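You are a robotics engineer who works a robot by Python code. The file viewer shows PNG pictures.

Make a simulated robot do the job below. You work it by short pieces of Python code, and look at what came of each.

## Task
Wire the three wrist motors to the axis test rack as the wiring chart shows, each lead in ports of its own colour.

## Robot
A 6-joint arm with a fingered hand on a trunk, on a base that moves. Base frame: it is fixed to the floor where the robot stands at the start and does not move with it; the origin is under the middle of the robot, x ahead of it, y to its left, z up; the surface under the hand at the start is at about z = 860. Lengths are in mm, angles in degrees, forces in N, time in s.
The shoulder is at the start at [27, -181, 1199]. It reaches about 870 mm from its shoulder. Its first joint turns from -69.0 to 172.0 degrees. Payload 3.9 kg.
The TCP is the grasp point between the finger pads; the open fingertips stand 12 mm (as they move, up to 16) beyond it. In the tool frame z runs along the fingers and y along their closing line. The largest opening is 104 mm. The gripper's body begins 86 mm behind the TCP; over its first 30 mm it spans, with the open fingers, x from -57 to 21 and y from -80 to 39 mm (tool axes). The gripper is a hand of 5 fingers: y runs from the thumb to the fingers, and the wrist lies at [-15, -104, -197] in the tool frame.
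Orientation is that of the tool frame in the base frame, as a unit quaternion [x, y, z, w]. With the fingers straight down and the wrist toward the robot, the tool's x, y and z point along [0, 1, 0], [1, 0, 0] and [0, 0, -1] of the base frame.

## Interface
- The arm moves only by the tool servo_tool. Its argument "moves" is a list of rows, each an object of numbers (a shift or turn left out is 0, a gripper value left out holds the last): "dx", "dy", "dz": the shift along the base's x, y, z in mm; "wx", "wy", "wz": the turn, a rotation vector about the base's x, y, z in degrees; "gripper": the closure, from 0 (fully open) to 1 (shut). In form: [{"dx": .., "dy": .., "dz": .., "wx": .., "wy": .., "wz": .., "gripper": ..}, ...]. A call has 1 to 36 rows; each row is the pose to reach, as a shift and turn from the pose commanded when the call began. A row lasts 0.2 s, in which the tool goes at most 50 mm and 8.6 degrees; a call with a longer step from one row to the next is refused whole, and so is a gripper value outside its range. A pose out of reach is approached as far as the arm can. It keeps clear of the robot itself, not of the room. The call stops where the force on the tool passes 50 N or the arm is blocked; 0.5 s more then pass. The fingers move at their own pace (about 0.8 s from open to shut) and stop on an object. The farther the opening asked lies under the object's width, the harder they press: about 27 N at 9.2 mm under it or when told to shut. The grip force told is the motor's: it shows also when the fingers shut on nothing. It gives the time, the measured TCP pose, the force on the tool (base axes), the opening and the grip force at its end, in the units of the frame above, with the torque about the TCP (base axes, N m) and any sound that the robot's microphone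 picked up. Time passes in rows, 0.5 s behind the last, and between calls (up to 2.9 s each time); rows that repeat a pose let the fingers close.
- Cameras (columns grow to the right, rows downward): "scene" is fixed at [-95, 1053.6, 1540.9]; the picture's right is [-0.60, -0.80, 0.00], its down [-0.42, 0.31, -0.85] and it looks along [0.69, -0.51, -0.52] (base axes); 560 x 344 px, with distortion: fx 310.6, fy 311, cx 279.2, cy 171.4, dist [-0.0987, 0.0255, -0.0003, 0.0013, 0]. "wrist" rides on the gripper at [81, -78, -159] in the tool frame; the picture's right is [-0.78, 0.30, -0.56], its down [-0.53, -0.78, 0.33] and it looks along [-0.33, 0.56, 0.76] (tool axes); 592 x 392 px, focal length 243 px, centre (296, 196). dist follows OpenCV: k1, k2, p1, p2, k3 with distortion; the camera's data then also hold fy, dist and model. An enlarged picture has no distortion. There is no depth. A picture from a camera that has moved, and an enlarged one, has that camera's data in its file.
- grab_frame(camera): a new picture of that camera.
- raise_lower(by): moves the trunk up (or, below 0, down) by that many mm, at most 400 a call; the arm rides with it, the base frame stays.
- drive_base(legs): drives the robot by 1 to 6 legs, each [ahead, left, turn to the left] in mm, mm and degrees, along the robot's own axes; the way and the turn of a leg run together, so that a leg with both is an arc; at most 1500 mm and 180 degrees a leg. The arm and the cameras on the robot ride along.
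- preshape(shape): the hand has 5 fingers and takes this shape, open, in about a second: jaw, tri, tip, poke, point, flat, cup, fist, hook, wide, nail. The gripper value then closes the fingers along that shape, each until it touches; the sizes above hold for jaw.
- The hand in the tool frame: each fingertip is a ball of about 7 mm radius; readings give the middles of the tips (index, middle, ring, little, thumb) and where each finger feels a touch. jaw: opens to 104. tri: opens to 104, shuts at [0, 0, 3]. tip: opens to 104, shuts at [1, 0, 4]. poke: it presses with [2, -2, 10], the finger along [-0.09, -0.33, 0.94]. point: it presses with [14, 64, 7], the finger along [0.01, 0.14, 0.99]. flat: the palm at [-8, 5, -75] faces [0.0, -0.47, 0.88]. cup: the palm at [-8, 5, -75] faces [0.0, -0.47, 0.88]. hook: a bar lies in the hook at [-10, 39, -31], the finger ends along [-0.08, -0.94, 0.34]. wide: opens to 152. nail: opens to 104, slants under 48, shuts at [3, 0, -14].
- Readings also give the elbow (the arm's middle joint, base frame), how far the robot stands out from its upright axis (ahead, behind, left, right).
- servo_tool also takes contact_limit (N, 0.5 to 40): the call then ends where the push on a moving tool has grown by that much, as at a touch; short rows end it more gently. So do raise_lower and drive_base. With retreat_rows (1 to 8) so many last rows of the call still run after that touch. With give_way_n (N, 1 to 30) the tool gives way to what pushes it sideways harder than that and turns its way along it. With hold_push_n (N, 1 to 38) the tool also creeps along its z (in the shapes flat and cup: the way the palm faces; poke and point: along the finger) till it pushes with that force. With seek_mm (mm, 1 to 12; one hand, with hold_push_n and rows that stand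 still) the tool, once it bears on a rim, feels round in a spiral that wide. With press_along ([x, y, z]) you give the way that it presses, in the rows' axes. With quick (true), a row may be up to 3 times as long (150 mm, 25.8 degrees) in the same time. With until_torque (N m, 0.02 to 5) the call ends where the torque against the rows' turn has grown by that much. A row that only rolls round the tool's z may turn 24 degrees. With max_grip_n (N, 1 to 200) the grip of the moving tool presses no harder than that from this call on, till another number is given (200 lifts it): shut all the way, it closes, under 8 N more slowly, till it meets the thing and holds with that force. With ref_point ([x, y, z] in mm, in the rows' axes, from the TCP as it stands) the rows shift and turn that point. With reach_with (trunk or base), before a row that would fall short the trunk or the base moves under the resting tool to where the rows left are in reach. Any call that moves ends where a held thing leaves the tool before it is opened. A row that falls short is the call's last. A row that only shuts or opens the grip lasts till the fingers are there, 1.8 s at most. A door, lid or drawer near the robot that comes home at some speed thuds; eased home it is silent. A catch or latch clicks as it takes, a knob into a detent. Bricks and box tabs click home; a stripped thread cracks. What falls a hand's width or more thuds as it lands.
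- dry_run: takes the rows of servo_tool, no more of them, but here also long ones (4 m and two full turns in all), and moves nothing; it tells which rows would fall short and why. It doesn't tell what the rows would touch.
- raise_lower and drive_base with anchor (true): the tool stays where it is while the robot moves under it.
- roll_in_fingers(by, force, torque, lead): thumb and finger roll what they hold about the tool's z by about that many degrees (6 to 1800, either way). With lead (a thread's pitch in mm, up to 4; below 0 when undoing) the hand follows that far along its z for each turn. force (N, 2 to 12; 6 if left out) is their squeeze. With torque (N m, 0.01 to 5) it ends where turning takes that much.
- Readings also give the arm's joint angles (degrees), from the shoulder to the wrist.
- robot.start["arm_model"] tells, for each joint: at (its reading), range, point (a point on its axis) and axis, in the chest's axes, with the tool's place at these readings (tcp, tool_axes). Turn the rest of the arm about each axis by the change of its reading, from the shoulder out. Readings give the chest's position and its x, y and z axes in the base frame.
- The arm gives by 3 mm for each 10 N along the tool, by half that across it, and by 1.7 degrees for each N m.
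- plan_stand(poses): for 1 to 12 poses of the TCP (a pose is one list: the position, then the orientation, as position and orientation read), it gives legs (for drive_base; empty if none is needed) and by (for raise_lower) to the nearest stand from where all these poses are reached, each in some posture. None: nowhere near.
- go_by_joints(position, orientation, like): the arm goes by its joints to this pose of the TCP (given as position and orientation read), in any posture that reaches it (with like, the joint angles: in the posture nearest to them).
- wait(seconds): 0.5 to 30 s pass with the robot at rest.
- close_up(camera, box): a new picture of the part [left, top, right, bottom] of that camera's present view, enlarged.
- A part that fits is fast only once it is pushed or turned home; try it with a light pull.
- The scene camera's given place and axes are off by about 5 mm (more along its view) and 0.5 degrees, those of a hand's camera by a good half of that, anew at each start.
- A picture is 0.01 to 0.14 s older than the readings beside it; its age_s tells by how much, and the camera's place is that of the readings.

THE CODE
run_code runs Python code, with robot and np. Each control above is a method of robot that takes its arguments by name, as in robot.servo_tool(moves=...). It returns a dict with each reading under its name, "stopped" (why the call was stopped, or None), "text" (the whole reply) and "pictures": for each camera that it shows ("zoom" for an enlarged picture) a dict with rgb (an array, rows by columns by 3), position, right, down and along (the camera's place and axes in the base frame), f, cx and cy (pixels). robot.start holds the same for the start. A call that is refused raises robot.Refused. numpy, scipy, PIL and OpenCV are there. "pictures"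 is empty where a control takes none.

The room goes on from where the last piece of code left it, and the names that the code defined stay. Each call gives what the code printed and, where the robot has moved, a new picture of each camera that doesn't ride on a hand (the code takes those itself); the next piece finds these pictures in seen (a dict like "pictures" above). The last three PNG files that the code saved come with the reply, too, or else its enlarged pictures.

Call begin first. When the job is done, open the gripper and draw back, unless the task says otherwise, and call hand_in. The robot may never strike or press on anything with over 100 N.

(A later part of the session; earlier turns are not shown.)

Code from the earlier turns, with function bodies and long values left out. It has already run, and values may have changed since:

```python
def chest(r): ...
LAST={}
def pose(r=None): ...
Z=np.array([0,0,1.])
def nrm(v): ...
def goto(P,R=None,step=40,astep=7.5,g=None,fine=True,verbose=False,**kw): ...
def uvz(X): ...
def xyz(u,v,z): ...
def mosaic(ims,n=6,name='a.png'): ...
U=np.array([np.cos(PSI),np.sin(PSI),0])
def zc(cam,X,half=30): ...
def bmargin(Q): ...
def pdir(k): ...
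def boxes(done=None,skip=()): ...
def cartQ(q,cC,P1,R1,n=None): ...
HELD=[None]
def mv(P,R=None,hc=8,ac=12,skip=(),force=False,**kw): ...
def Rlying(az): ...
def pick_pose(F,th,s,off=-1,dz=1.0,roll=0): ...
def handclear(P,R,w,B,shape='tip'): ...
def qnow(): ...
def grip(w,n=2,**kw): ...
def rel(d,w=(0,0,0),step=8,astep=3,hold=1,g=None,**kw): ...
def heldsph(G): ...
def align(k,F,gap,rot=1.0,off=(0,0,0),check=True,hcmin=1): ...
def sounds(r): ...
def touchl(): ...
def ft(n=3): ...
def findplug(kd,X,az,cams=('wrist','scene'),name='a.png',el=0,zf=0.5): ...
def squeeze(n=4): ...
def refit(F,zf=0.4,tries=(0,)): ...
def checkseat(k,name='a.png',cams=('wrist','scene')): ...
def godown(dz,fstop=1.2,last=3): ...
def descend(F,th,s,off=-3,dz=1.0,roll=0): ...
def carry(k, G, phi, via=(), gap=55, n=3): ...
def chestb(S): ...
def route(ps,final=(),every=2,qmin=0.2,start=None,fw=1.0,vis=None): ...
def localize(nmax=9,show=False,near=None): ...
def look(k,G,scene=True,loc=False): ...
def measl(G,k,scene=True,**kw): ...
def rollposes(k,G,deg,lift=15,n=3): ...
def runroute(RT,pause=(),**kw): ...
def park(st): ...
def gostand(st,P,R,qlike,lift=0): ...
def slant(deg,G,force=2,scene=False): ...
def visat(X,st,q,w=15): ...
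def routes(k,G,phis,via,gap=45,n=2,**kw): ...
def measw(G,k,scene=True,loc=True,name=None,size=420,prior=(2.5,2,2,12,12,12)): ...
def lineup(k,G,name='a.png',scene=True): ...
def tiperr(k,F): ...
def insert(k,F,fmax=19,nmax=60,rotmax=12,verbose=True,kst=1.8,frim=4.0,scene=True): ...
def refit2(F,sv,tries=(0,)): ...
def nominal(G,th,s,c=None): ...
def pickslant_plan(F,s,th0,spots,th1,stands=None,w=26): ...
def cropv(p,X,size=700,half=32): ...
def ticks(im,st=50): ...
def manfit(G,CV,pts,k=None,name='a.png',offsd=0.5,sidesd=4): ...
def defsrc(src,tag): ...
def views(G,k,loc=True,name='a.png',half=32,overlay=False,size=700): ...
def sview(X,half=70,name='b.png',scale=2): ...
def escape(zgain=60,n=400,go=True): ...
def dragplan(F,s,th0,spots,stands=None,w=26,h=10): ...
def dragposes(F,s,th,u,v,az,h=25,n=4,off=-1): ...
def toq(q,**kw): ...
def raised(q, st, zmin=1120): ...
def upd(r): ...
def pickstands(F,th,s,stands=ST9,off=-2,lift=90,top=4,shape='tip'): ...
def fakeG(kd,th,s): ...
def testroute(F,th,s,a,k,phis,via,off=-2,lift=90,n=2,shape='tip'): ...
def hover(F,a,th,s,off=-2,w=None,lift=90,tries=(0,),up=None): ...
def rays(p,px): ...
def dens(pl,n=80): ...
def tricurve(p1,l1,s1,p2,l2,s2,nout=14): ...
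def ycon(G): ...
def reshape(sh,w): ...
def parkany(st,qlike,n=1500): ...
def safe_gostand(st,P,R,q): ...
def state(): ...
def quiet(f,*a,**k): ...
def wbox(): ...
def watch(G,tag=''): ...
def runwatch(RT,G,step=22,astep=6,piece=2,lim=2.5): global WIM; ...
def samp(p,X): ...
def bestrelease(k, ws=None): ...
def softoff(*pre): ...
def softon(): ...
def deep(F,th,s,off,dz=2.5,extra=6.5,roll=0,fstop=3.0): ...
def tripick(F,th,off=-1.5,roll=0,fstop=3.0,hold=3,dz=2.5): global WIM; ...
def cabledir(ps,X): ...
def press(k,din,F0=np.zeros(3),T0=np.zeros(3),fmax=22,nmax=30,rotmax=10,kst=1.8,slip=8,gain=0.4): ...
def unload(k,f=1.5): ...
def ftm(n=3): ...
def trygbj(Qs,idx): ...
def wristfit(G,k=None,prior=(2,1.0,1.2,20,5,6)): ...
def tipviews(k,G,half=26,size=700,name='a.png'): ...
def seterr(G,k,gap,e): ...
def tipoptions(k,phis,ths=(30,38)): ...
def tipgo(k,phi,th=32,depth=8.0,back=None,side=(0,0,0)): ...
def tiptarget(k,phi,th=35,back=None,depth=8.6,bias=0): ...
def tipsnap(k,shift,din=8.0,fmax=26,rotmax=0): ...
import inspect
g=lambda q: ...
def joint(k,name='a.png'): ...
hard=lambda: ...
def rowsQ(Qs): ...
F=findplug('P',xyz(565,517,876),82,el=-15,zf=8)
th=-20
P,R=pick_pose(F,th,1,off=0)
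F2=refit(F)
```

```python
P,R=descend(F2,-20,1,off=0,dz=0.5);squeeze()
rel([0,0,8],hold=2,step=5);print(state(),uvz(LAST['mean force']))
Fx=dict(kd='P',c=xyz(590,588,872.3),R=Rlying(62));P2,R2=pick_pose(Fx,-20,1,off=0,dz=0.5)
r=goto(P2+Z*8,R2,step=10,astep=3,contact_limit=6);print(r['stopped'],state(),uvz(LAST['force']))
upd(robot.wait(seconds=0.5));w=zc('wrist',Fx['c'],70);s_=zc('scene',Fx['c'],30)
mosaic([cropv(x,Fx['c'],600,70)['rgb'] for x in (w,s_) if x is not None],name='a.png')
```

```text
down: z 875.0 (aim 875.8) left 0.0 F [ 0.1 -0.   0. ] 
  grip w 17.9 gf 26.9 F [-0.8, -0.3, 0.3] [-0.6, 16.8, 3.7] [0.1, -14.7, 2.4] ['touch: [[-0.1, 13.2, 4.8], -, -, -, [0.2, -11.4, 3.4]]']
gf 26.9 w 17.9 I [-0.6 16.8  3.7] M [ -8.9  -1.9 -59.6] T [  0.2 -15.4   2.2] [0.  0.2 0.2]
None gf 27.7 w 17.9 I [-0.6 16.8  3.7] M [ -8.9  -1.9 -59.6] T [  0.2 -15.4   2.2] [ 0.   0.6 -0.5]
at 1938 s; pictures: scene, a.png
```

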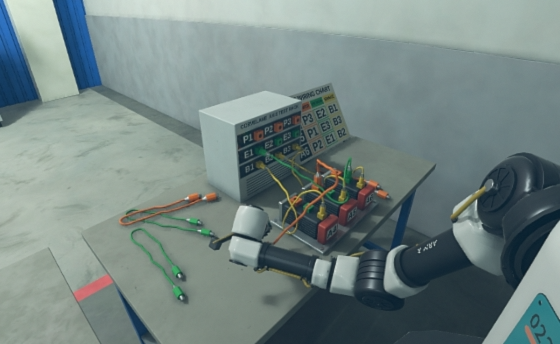

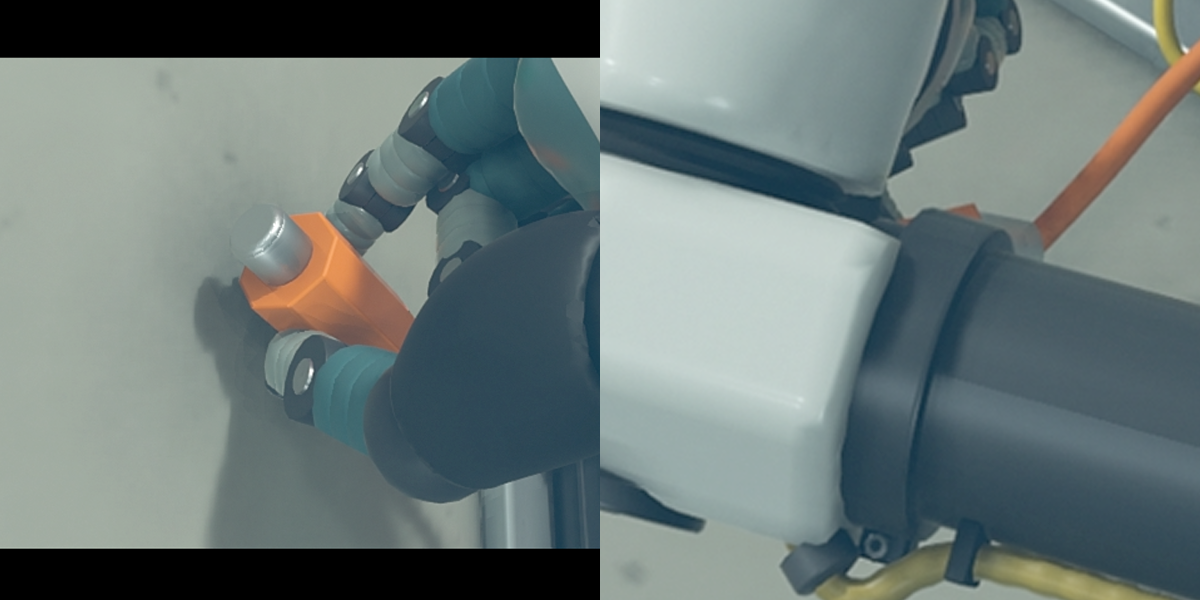

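```python
left=godown(9,fstop=1.5,last=6);print(left,uvz(LAST['mean force']))
grip(28,3);grip(38,3);rel([0,0,25],step=8,hold=1);rel([0,0,65],step=20,hold=2)
F=findplug('P',xyz(590,588,872.3),62,zf=0.5)
reshape('tri',38)
A,P,R=pickstands(F,23,1,shape='tri',top=5)
```

```text
0 [-0.4 -0.4 -0.1]
plug [586.3 570.4 871. ] (80.2, 0.7) off [ 0.2 -0.3 -2.1] cost 376
th 23 s 1 (-3.1, 'CA4B_8', 30) 31
    (-40, 800, 15, 1340) 0.81 [14.0, 26.0, 80.0, 31.0, -53.0, 26.0]
    (20, 800, 15, 1340) 0.81 [1.0, 29.0, 95.0, 30.0, -52.0, 35.0]
    (20, 800, 15, 1340) 0.81 [1.0, 29.0, 95.0, 30.0, -52.0, 35.0]
    (-40, 800, 15, 1270) 0.81 [14.0, 31.0, 92.0, 32.0, -62.0, 34.0]
    (-40, 725, 30, 1340) 0.8 [-5.0, 37.0, 93.0, 24.0, -47.0, 55.0]
at 1952 s; pictures: scene, a.png
```

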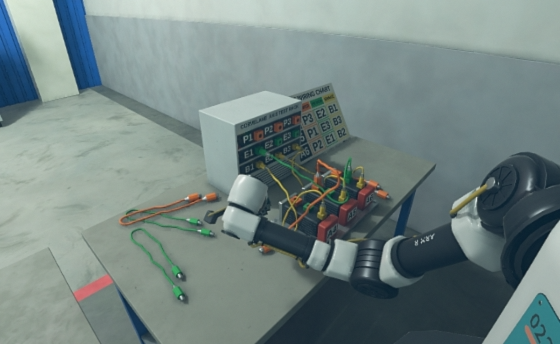

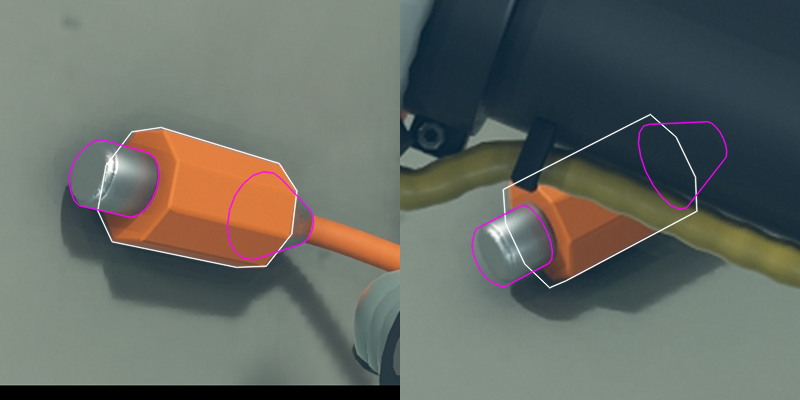

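```python
F=findplug('P',F['c'],80,cams=('wrist',),zf=0.3,name=None)
print(handclear(P,R,38,hard(),'tri'))
for a in A[:14]: print(a['st'],round(a['qual'],2),a['qs'][1].round())
a=[x for x in A if tuple(x['st'])==(-40,800,30,1340)]
print(a[0]['qual'] if a else None)
```

```text
plug [586.3 571.3 872.1] (80.1, 0.6) off [0. 0. 0.] cost 18
(23.8, 'm4', 44)
(-40, 800, 15, 1340) 0.81 [ 14.  26.  80.  31. -53.  26.]
(20, 800, 15, 1340) 0.81 [  1.  29.  95.  30. -52.  35.]
(20, 800, 15, 1340) 0.81 [  1.  29.  95.  30. -52.  35.]
(-40, 800, 15, 1270) 0.81 [ 14.  31.  92.  32. -62.  34.]
(-40, 725, 30, 1340) 0.8 [ -5.  37.  93.  24. -47.  55.]
(20, 800, 15, 1270) 0.81 [  1.  37. 106.  32. -60.  43.]
(80, 800, 15, 1340) 0.81 [-12.  33. 106.  27. -49.  43.]
(-40, 650, 30, 1270) 0.8 [  4.  30. 104.  16. -64.  56.]
(-40, 575, 42, 1340) 0.8 [ -5.  29.  96.   6. -54.  70.]
(20, 575, 42, 1340) 0.8 [-14.  26. 107.  -0. -56.  74.]
(-40, 575, 42, 1270) 0.8 [ -6.  37. 109.  11. -64.  75.]
(-40, 650, 30, 1340) 0.75 [  3.  24.  92.  13. -54.  52.]
(20, 725, 30, 1340) 0.73 [-17.  39. 104.  17. -45.  66.]
(120, 800, 15, 1340) 0.75 [-21.  35. 112.  23. -46.  49.]
0.29349243847716505
at 1952 s; pictures: 2548_zoom.png
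```

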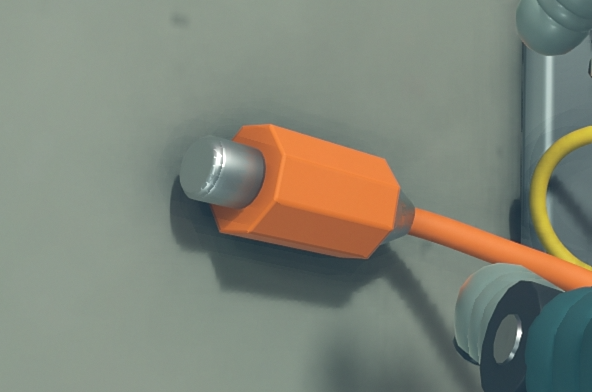

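```python
softoff('A4B')
A,P,R=pickstands(F,23,1,shape='tri',top=0)
a=[x for x in A if tuple(x['st'])==(-40,725,30,1340)][0]
RT=testroute(F,18,1,a,'P1',(45,),[(640,480,1120)],shape='tri')
if RT:
    F2=hover(F,a,23,1,off=-2,w=38);mosaic(F2['ims'],name='a.png');print(qnow())
```

```text
th 23 s 1 (24.7, 'm4', 44) 54
phi 45 (16.9, 'rack', 0) turn 90 route 1.16 path 0.62 final 0.82 [(0, [-40.0, 650.0, 30.0, 1340.0]), (4, [-40.0, 500.0, 42.0, 1340.0])] [ 59.  44.  43.  26. -93. 112.]
     seen True
stand [ -38.6  720.    30.1 1338.4]
path n 11 bad 0 hand 54 arm 92 self 47 sv 0.26 uvz [586. 501. 966.] [ 618.  568. 1045.] q [ -7.  49. 107.  28. -56.  66.]
refit [585.6 568.1 872.4] (79.5, -0.3) d [-3.2  0.1  0.3  1.4  0.3 -0.6] cost 1
[ -5.8  40.4  98.9  24.  -50.5  59.2]
at 1961 s; pictures: scene, a.png
```

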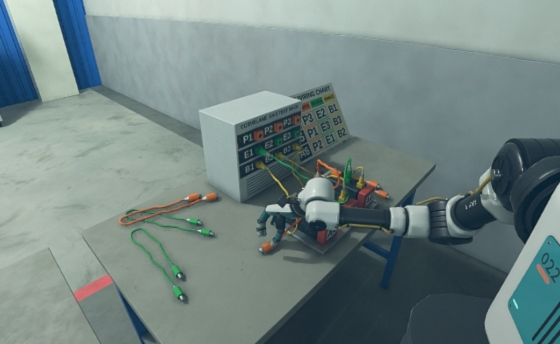

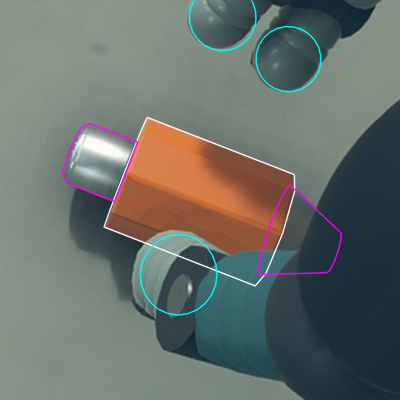

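```python
G=tripick(F2,23,off=-2,roll=-2,fstop=1,dz=1.5)
```

```text
down: z 875.2 (aim 876.7) left 0.0 F [-0.2 -0.   0.5] 
  deeper by 2.0 F 1.8 z 874.6
gf 25.6 w 13.8 I [11.2 13.   4.5] M [-8.1 16.1  4.2] T [ -0.6 -17.9   3.1] [0.34, -0.38, 2.0] ['touch: [[9.8, 10.0, 4.0], [-8.5, 11.2, 3.9], -, -, [0.1, -14.4, 2.5]]']
  lift ct [ 1.2 -2.3  3.7] th 24 side -6 beyond [ 2.2 -4.5 -0. ] gf 19 F [-0.2  0.7 -0.9] cost 7
  later ct [ 1.2 -2.3  3.9] th 24 side -7 beyond [ 2.3 -4.4  0.1] gf 19 F [-0.5  1.1  0.3] cost 4
gf 18.9 w 12.7 I [ 9.4 13.2  5. ] M [-10.2  15.2   3.6] T [ -1.4 -18.9   2.6] ['touch: [[9.0, 8.8, 2.8], [-9.7, 10.7, 4.3], -, -, [-0.6, -14.5, 4.0]]']
at 1975 s; pictures: scene, a.png
```

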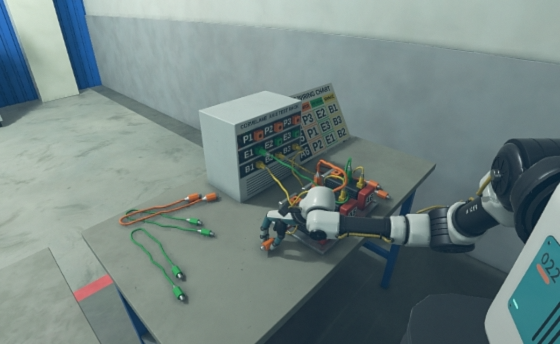

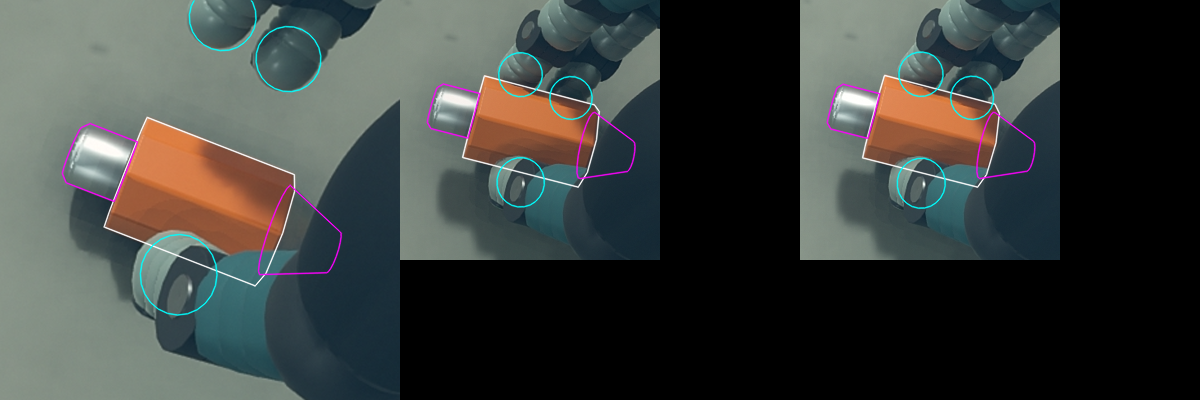

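```python
rel([0,0,70],step=15,hold=2);G=watch(G,'up');HELD[0]=heldsph(G)
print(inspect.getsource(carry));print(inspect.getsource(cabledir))
RTs=routes('P1',G,(40,50),[(680,520,1060)],gap=40)
```

```text
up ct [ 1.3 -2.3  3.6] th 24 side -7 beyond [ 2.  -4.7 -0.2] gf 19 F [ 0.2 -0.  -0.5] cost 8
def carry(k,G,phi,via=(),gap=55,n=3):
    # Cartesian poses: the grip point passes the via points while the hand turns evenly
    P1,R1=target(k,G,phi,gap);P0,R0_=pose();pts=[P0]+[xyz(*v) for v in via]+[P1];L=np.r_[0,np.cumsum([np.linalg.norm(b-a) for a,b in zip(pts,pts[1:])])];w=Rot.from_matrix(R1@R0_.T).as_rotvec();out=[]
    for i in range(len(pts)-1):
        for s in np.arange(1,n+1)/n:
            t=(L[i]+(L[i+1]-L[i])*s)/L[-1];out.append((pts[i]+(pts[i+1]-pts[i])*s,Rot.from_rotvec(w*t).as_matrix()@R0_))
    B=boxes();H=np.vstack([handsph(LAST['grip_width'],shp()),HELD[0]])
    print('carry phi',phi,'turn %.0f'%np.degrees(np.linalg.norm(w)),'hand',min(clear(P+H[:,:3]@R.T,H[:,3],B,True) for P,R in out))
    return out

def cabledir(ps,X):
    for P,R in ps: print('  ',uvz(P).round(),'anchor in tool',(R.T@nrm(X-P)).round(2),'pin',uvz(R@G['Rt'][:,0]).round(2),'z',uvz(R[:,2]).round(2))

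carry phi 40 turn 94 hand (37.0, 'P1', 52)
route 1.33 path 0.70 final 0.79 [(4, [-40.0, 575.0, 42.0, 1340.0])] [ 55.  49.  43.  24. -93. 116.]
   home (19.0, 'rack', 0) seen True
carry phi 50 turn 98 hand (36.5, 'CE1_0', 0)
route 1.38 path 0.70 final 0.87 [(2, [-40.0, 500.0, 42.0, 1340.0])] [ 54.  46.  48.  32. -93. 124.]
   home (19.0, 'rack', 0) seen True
at 1977 s; pictures: scene, 2573_zoom.png
```

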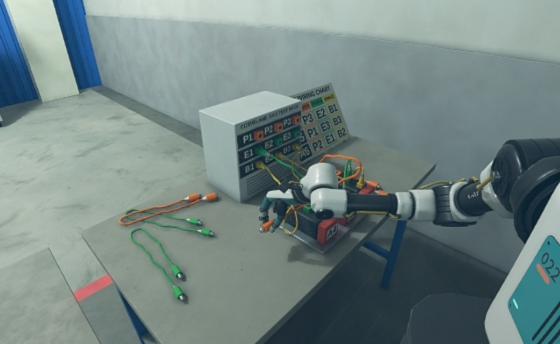

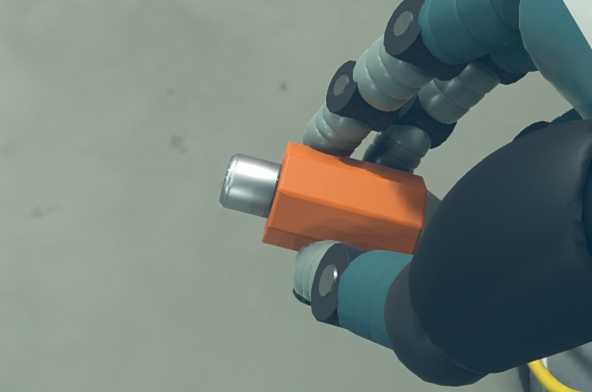

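```python
G=runwatch(RTs[50],G)
print(state(),uvz(LAST['force']))
_=sview(xyz(680,380,1040),60,'a.png',1.6)
```

```text
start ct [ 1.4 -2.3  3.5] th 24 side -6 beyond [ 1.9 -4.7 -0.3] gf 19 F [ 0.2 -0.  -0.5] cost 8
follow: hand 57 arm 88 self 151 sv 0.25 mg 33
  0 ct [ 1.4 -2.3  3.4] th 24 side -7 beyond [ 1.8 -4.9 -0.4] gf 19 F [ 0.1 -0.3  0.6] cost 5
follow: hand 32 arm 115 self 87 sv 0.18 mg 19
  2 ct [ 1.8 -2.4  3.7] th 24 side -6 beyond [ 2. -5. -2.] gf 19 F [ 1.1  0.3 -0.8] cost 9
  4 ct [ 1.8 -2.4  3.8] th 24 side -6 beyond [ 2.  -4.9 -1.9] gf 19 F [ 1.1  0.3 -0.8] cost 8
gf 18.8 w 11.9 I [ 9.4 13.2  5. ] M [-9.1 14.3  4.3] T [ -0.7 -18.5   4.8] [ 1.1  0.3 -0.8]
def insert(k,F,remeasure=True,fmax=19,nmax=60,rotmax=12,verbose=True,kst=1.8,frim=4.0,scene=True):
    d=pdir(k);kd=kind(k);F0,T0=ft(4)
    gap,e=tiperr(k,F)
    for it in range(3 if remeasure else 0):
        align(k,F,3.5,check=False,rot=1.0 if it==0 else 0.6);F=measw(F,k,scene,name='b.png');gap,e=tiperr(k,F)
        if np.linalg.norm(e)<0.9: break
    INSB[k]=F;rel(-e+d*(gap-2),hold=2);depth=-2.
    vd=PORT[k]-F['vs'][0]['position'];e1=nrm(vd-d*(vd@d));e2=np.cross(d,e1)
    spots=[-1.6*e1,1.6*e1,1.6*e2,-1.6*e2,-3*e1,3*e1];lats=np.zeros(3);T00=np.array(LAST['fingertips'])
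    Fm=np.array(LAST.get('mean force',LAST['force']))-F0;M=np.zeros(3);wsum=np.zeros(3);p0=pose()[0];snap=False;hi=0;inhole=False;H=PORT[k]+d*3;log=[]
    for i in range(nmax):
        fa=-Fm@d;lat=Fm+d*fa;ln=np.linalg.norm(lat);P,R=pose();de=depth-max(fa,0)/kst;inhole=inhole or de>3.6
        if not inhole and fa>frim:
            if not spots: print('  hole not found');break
at 1991 s; pictures: scene, c.png, a.png
```

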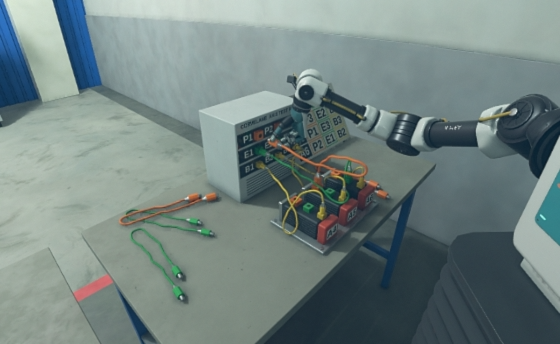

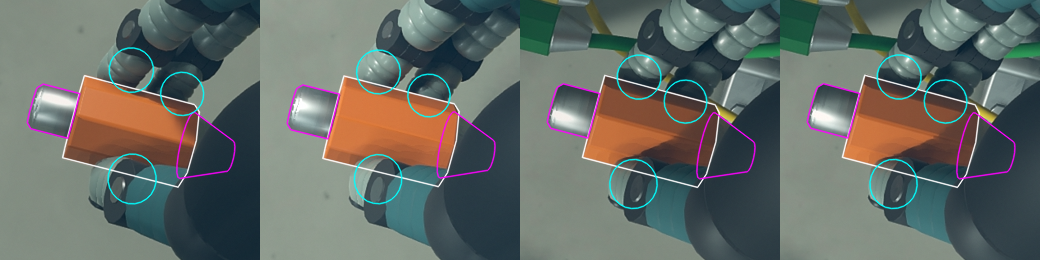

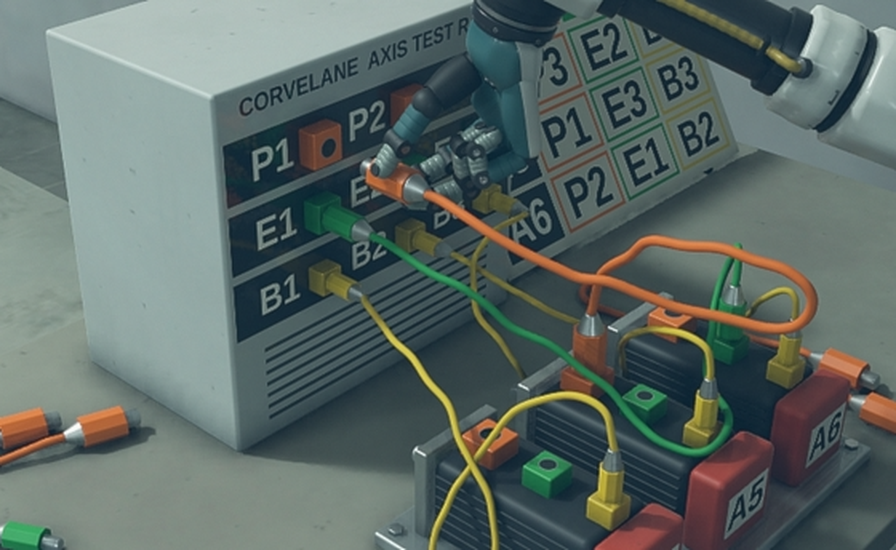

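```python
G=lineup('P1',G)
CV=tipviews('P1',G,name='b.png')
```

```text
in hand c [ 0.9 -1.6  5.7] theta 23.3 side -6.4 | sd [0.1 0.4 0.6 1.9 0.3 0.3] cost 46
  tip-port uvz [-40.3   1.7  -2.1] axis [100.  -1.   2.] tilt 1.2
    off [-0.5  0.8 -1.3]
  align turn 1.2 shift [22.3 -2.2  2.7] | home: hand (19.1, 'rack', 0) arm 85 mg 17 sv 0.13
in hand c [ 1.  -1.6  5.5] theta 23.3 side -6.2 | sd [0.1 0.3 0.6 2.  0.3 0.3] cost 52
  tip-port uvz [-18.8   0.7  -1.3] axis [100.  -1.  -1.] tilt 0.7
    off [-0.7  0.4 -0.8]
  align turn 0.7 shift [12.8 -1.   1. ] | home: hand (19.1, 'rack', 0) arm 85 mg 18 sv 0.13
  loc ['A6P'] tcp shift [-1.3  0.8  0.5] sd [1.2 1.1 1.3] rms 0.01
in hand c [ 0.3 -1.4  5.6] theta 23.4 side -6.4 | sd [0.1 0.3 0.7 2.3 0.3 0.4] cost 39
  tip-port uvz [-6.4  0.5  1.6] axis [100.   0.   0.] tilt 0.2
    off [0.4 0.7 0.1]
0 tip [370. 363.] port [285. 332.]
1 tip [357. 338.] port [303. 331.]
at 1994 s; pictures: scene, a.png, b.png
```

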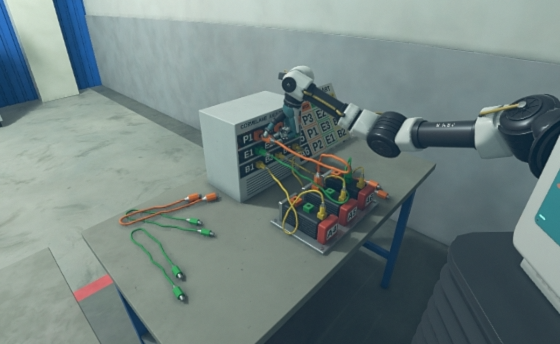

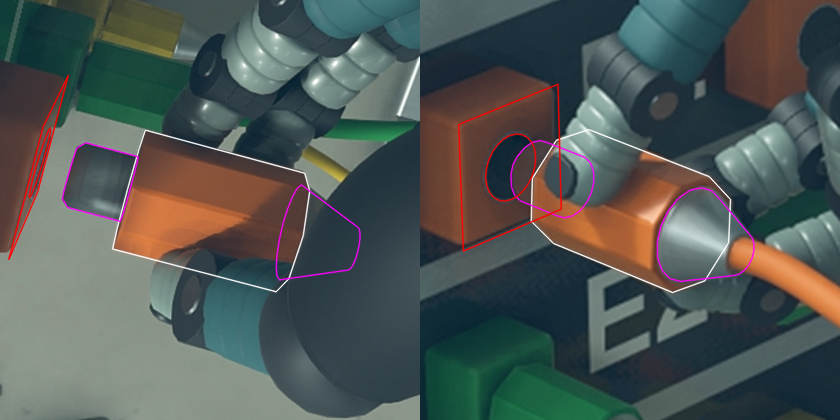

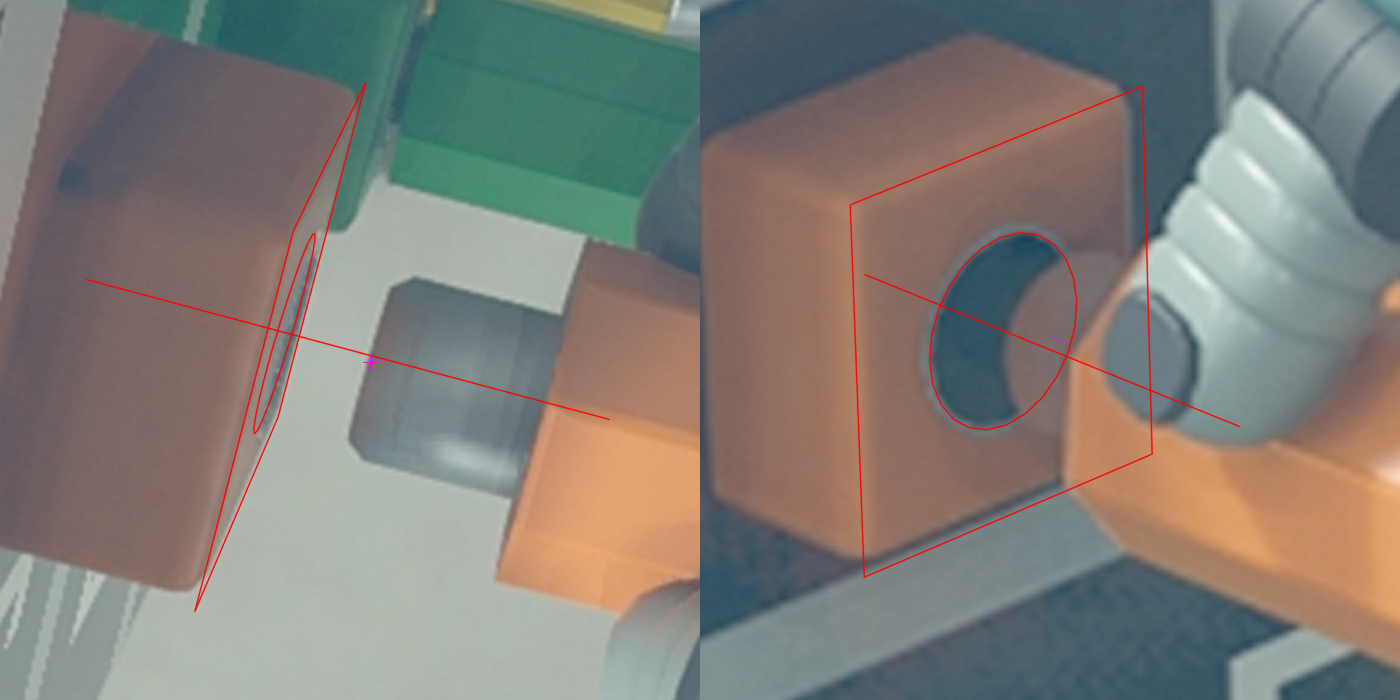

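```python
k='P1'
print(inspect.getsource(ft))
align(k,G,3.5,check=False);G=measw(G,k,True,name='b.png')
F0,T0=ft(5);print(uvz(F0),uvz(T0))
ok=insert(k,G,remeasure=False,fmax=8,rotmax=0,frim=3.5)
print(state());_=checkseat(k)
```

```text
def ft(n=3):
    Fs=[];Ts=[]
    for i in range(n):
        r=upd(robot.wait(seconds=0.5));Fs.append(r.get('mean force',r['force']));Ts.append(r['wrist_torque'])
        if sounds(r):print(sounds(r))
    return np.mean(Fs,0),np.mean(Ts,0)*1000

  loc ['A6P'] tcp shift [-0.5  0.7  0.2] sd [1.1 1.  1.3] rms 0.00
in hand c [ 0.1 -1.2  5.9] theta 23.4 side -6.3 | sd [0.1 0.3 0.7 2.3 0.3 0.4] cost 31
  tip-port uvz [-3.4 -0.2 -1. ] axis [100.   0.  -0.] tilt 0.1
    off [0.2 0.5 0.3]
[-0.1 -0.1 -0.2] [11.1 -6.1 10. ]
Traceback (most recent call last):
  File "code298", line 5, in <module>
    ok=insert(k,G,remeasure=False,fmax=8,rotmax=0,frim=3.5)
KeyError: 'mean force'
at 2018 s; pictures: scene, b.png
```

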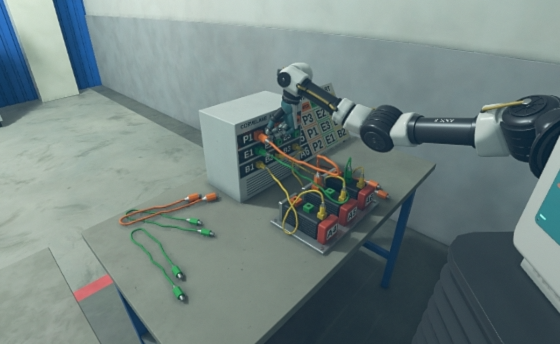

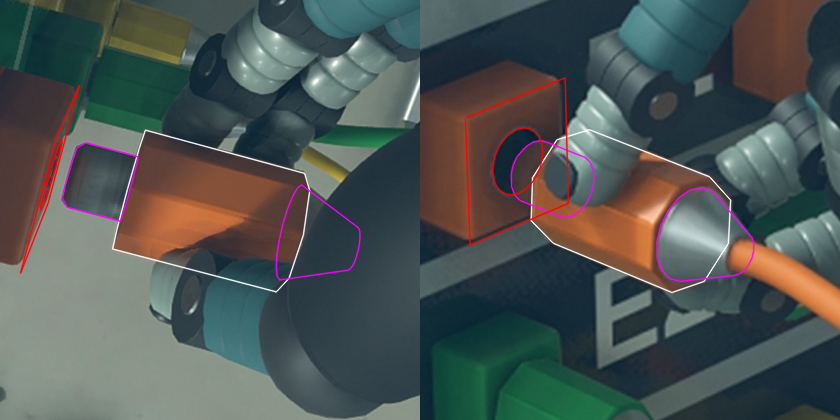

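```python
print(LAST['text']); _=checkseat('P1')
```

```text
clock: 2017.5
position: [709.1, 494.9, 1114.1]
orientation: [0.901, -0.052, 0.125, -0.412]
force: [0.7, -5.1, 1.3]
wrist_torque: [-0.06, 0.01, 0.01]
grip_width: 5.2
grasp_force: 6.2
shape: tri
fingertips: [[8.5, 6.2, 4.2], [-8.9, 9.3, 3.0], [-25.0, -7.2, -60.8], [-37.3, -7.0, -64.2], [1.5, -1.0, -1.1]]
touch: [-, -, -, -, [-2.1, 0.0, 5.9]]
joint angles: [53.6, 48.1, 0.0, 51.3, 33.5, -96.1, 123.7]
elbow: [335.9, 386.1, 1234.6]
joints allow a turn about the tool's z of: [10.0, -100.0]
trunk travel left (down, up): [-443.0, 15.0]
robot x, y, heading: [-127.7, 483.2, 52.5]
stands out: [533.0, 309.0, 284.0, 713.0]
chest position: [-141.9, 458.1, 1339.5]
chest axes: [[0.6103, 0.7922, -0.0012], [-0.7922, 0.6103, 0.0049], [0.0046, -0.002, 1.0]]
stopped in row 2: the held thing left the tool; the commanded pose is now the measured one
at 2018 s; pictures: a.png
```

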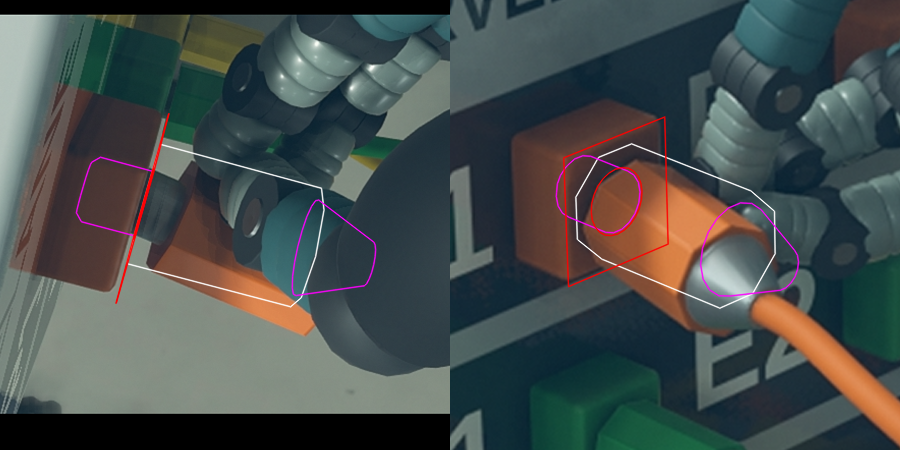

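```python
k='P1';P,R=pose();print([uvz(R[:,i]).round(2) for i in range(3)])
HELD[0]=None
n_=-R[:,2];n_=nrm(n_-U*(n_@U))
for s in (2,2,3,5):
    r=rel(n_*s,hold=2);print(uvz(r.get('mean force',r['force'])),touchl(),sounds(r))
_=checkseat(k)
```

```text
[array([ 0.9, -0.4,  0.2]), array([-0.1, -0.7, -0.8]), array([ 0.4,  0.7, -0.6])]
[-1.1 -2.9  0.2] ['touch: [-, [-8.9, 5.2, 7.7], -, -, -]'] []
[-1.  -2.4 -0.6] ['touch: [-, [-8.8, 4.4, 6.9], -, -, -]'] []
[-0.9 -1.1  0.1] [] []
[-0.1 -0.1  0.1] [] []
at 2022 s; pictures: scene, a.png
```

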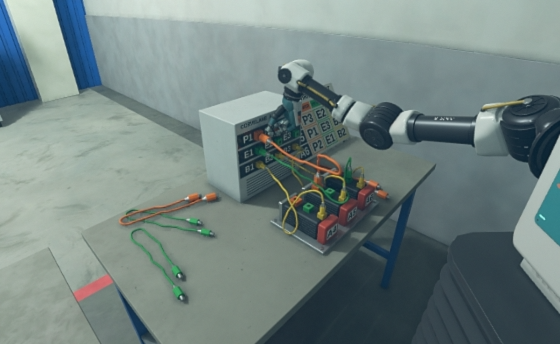

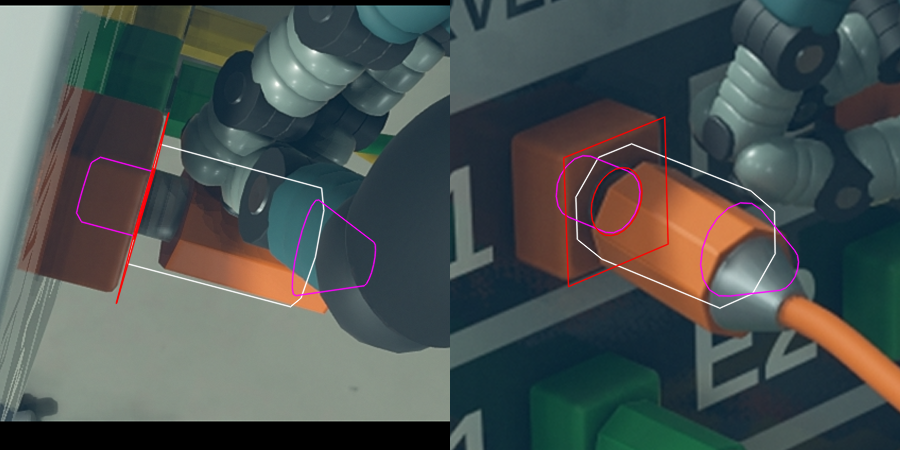

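```python
k='P1';rel(n_*12-U*5,hold=0)
print(handclear(*pose(),104,boxes(skip=(k,)),'tip'))
tipoptions(k,(45,55),(35,))
Gt,P1,R1=tiptarget(k,50,35,depth=5.5);d=pdir(k);a_=nrm(R1[:,2]-d*(R1[:,2]@d))
upd(robot.preshape(shape='tip'));grip(38,1,max_grip_n=200)
mv(P1-a_*24-d*4,R1,hc=2);goto(P1,R1,step=6)
Gt,CV=views(Gt,k,loc=False,half=44)
```

```text
(23.6, 'rack', 8)
35 45 (27.6, 'plugE1', 0) arm 112 mg 17 sv 0.14
35 55 (25.1, 'plugE1', 0) arm 110 mg 17 sv 0.14
  view 0 {'top': [621.0, 428.0], 'base': [511.0, 397.0], 'tip': [144.0, 290.0]} port [158. 302.]
  view 1 {'top': [551.0, 433.0], 'base': [470.0, 399.0], 'tip': [195.0, 286.0]} port [204. 286.]
  predicted gap -2.3 err [-0.  -0.6 -0.8]
at 2028 s; pictures: scene, a.png, b.png
```

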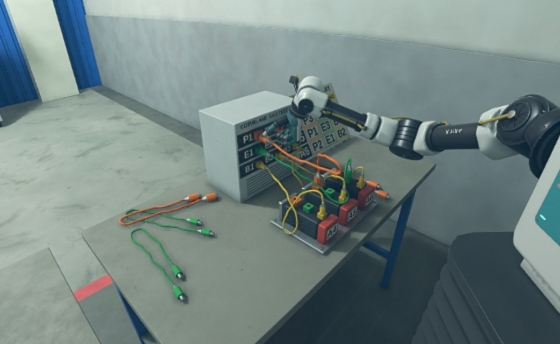

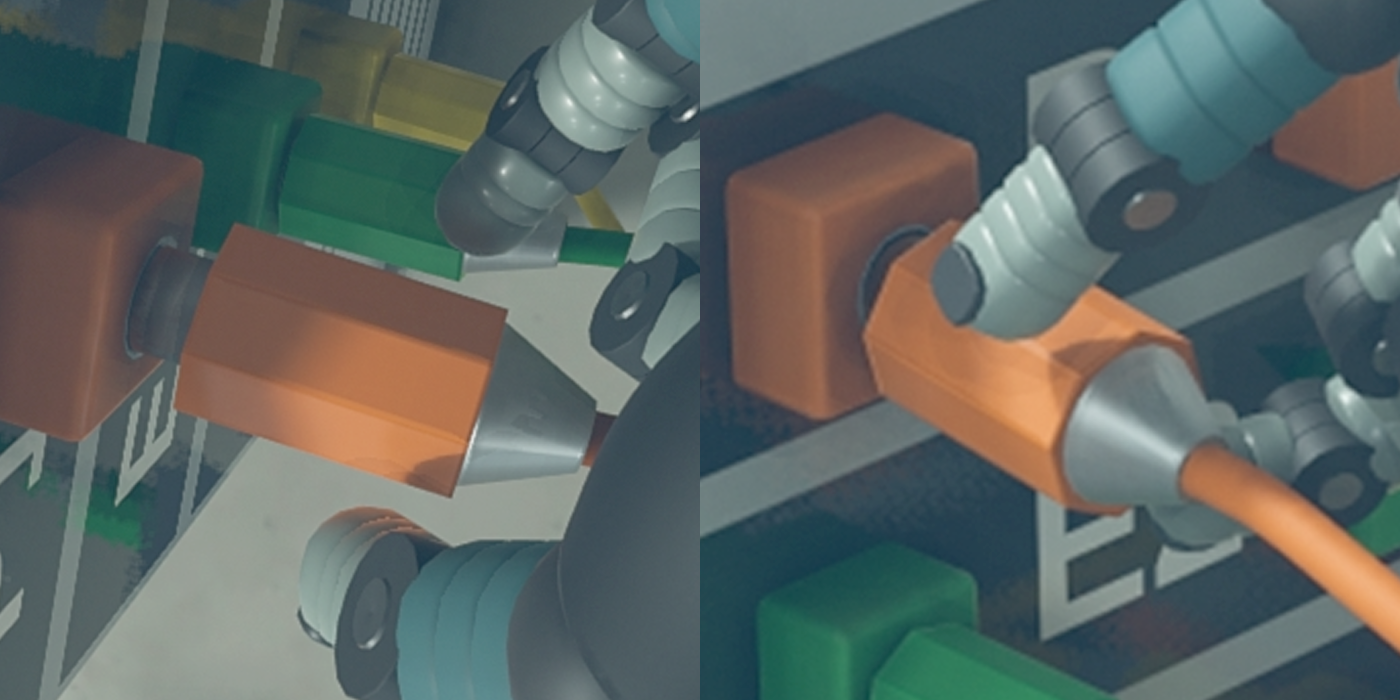

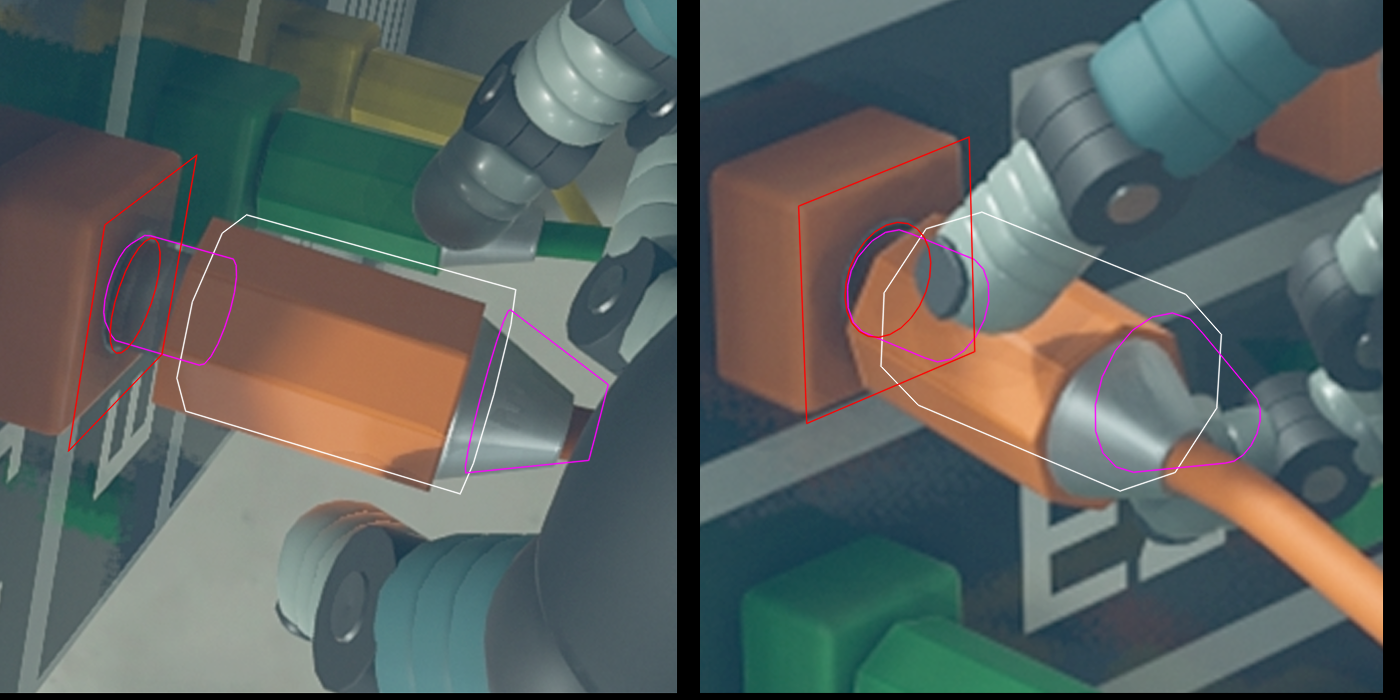

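```python
k='P1';rel(U*3.5+a_*3,hold=2);F0,T0=ft(3)
upd(robot.servo_tool(moves=[{'gripper':1}]*4,max_grip_n=200));upd(robot.wait(seconds=1));print(state(),uvz(LAST['mean force']-F0),touchl())
_=checkseat(k,'b.png')
ok=press2(k,6.0,F0=F0,T0=T0,fmax=21,wm=0.9,gain=0.5,nmax=34,slip=11)
print(state());_=checkseat(k)
```

```text
gf 26.8 w 18.7 I [ 1. 16.  3.] M [ -8.   -2.1 -59. ] T [ -2.  -13.    2.7] [ 2.8 -0.   0.4] ['touch: [[1.9, 13.1, 1.8], -, -, -, [-1.1, -9.1, -0.1]]']
   5.3 in 4.6 F [-1.   0.5  0.2] Fe [-0.1  0.4] p [ 2.4 -0.2  0. ] gf 12 x [ 0.4 -7.8 -3.2]  
   6.5 in 6.4 F [-0.2  0.8  0. ] Fe [ 0.4 -0.4] p [ 2.3  0.1 -0.2] gf 12 x [-0.1 -7.8 -3.2]  
   7.7 in 6.5 F [-1.7  1.7 -0.1] Fe [1.5 2.6] p [ 4.2  0.5 -2.7] gf 27 x [ 0.9 -7.8 -4. ]  
   8.2 in 6.4 F [-2.5  1.3  0.1] Fe [0.9 2.8] p [ 2.1  0.2 -1.1] gf 27 x [-0.5 -7.8 -4. ]  
   8.7 in 5.7 F [-4.2  0.1 -0.6] Fe [0.8 2.4] p [ 2.1  0.4 -0.6] gf 27 x [-0.3 -7.8 -4. ]  
   9.2 in 5.5 F [-5.1 -0.2 -1.1] Fe [0.5 2.4] p [3.3 0.9 0.5] gf 27 x [ 0.3 -7.8 -4. ]  
   9.7 in 5.8 F [-5.5 -0.5 -2.4] Fe [0.2 1.6] p [3.3 1.  1. ] gf 27 x [ 0.3 -7.8 -4. ]  
  10.9 in 5.3 F [-7.9 -0.5 -2.5] Fe [0.8 2.1] p [ 4.3  1.1 -0.1] gf 27 x [ 0.3 -7.8 -4. ]  
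  11.4 in 5.1 F [-8.8 -0.5 -3.5] Fe [0.6 1.2] p [ 3.4  1.7 -0.1] gf 27 x [ 0.3 -7.8 -4.1]  
  12.6 in 4.5 F [-11.3  -0.3  -3.1] Fe [0.9 1.9] p [ 3.7  2.  -0.3] gf 27 x [ 0.3 -7.8 -4.1]  
  13.1 in 5.3 F [-10.9  -0.6  -4. ] Fe [1.5 0.2] p [4.5 1.3 2.9] gf 27 x [-0.3 -7.8 -4.1]  
  14.3 in 5.1 F [-12.9  -0.9  -4.3] Fe [1.9 1. ] p [4.8 1.5 3.1] gf 27 x [-0.3 -7.8 -4.1]  
  14.8 in 5.0 F [-13.8  -1.1  -8.2] Fe [ 0.8 -2.3] p [6.  2.6 1.2] gf 27 x [-0.3 -7.8 -4.3]  
  15.3 in 5.5 F [-13.8  -0.6  -7.2] Fe [ 1.2 -2. ] p [6.4 2.8 0.7] gf 26 x [-0.3 -7.8 -4.6]  
  15.8 in 6.1 F [-13.5  -0.1  -5.8] Fe [ 2.4 -1.8] p [6.3 3.1 0.8] gf 27 x [-0.3 -7.8 -4.6]  
  15.8 in 6.2 F [-13.5  -0.2  -5.5] Fe [ 2.  -1.4] p [6.8 3.2 0.3] gf 27 x [-0.3 -7.8 -3.3]  
  16.3 in 8.0 F [-11.7  -1.2  -4.4] Fe [ 0.2 -1. ] p [ 6.3  5.9 -0.4] gf 27 x [-0.3 -7.8 -3.3]  
  17.5 in 8.4 F [-12.8  -0.6  -4.5] Fe [ 0.5 -0.8] p [ 7.4  5.4 -0.5] gf 27 x [-0.3 -7.8 -3.3]  
  18.7 in 9.1 F [-13.5  -0.2  -5. ] Fe [ 1.  -0.6] p [ 8.3  6.8 -1.4] gf 27 x [-0.3 -7.8 -4.4]  
  19.9 in 10.7 F [-12.9   2.6  -5.9] Fe [1.2 1.2] p [11.1  8.6 -4.9] gf 27 x [ 0.2 -7.8 -4.7]  
  21.1 in 10.4 F [-15.    3.6  -7.6] Fe [ 2.  -0.3] p [11.7  8.9 -4.7] gf 27 x [ 0.8 -7.8 -4.7]  
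  21.6 in 14.1 F [-10.6   3.3  -7.7] Fe [0.4 0.6] p [14.2  9.7 -3.7] gf 27 x [ 0.8 -7.8 -5. ]  ['heard: snap']
  snap
gf 26.9 w 14.4 I [ 0.8 12.9  2.8] M [ -7.8  -2.1 -57.9] T [-5.  -7.  -0.5]
at 2075 s; pictures: scene, b.png, a.png
```

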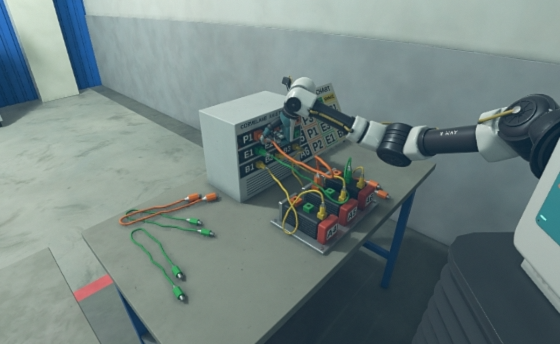

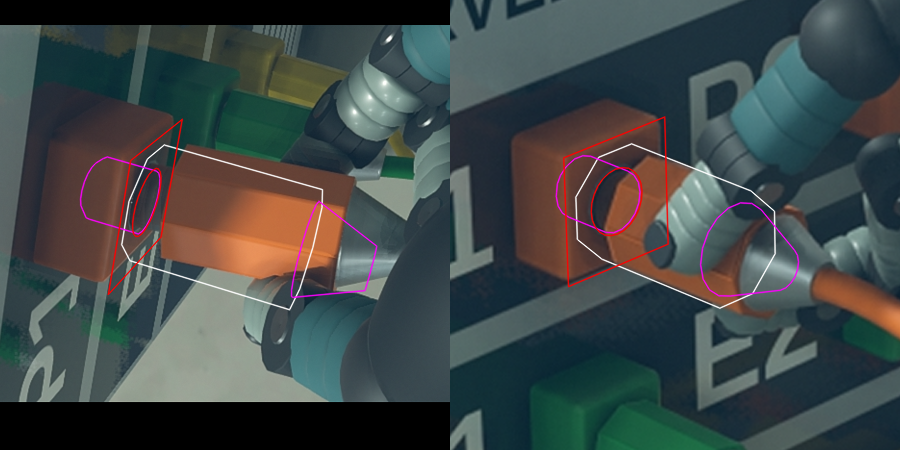

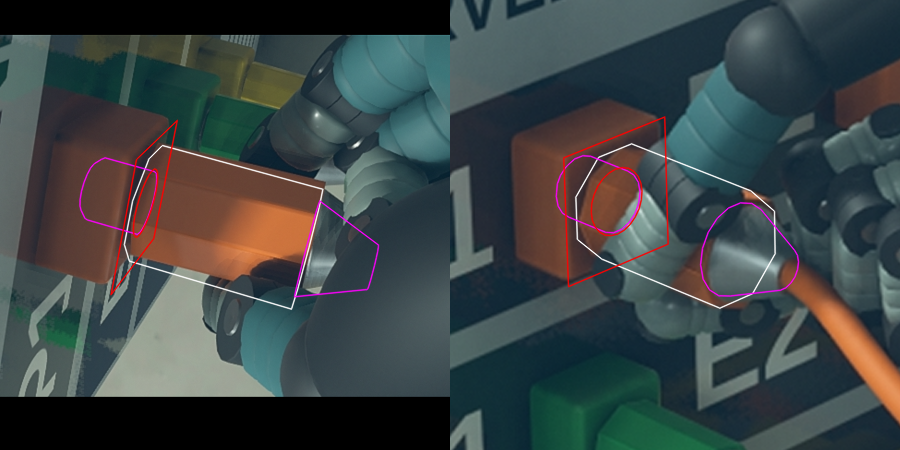

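```python
print(touchl());i1=joint('P1');i2=joint('E1');i3=joint('B1');mosaic([i1[0],i2[0],i3[0]],name='a.png');mosaic([i1[1],i2[1],i3[1]],name='b.png')
```

```text
['touch: [[2.1, 12.5, -2.5], [-10.7, 5.9, -30.1], -, -, [-3.0, -5.0, -5.2]]']
at 2075 s; pictures: a.png, b.png
```

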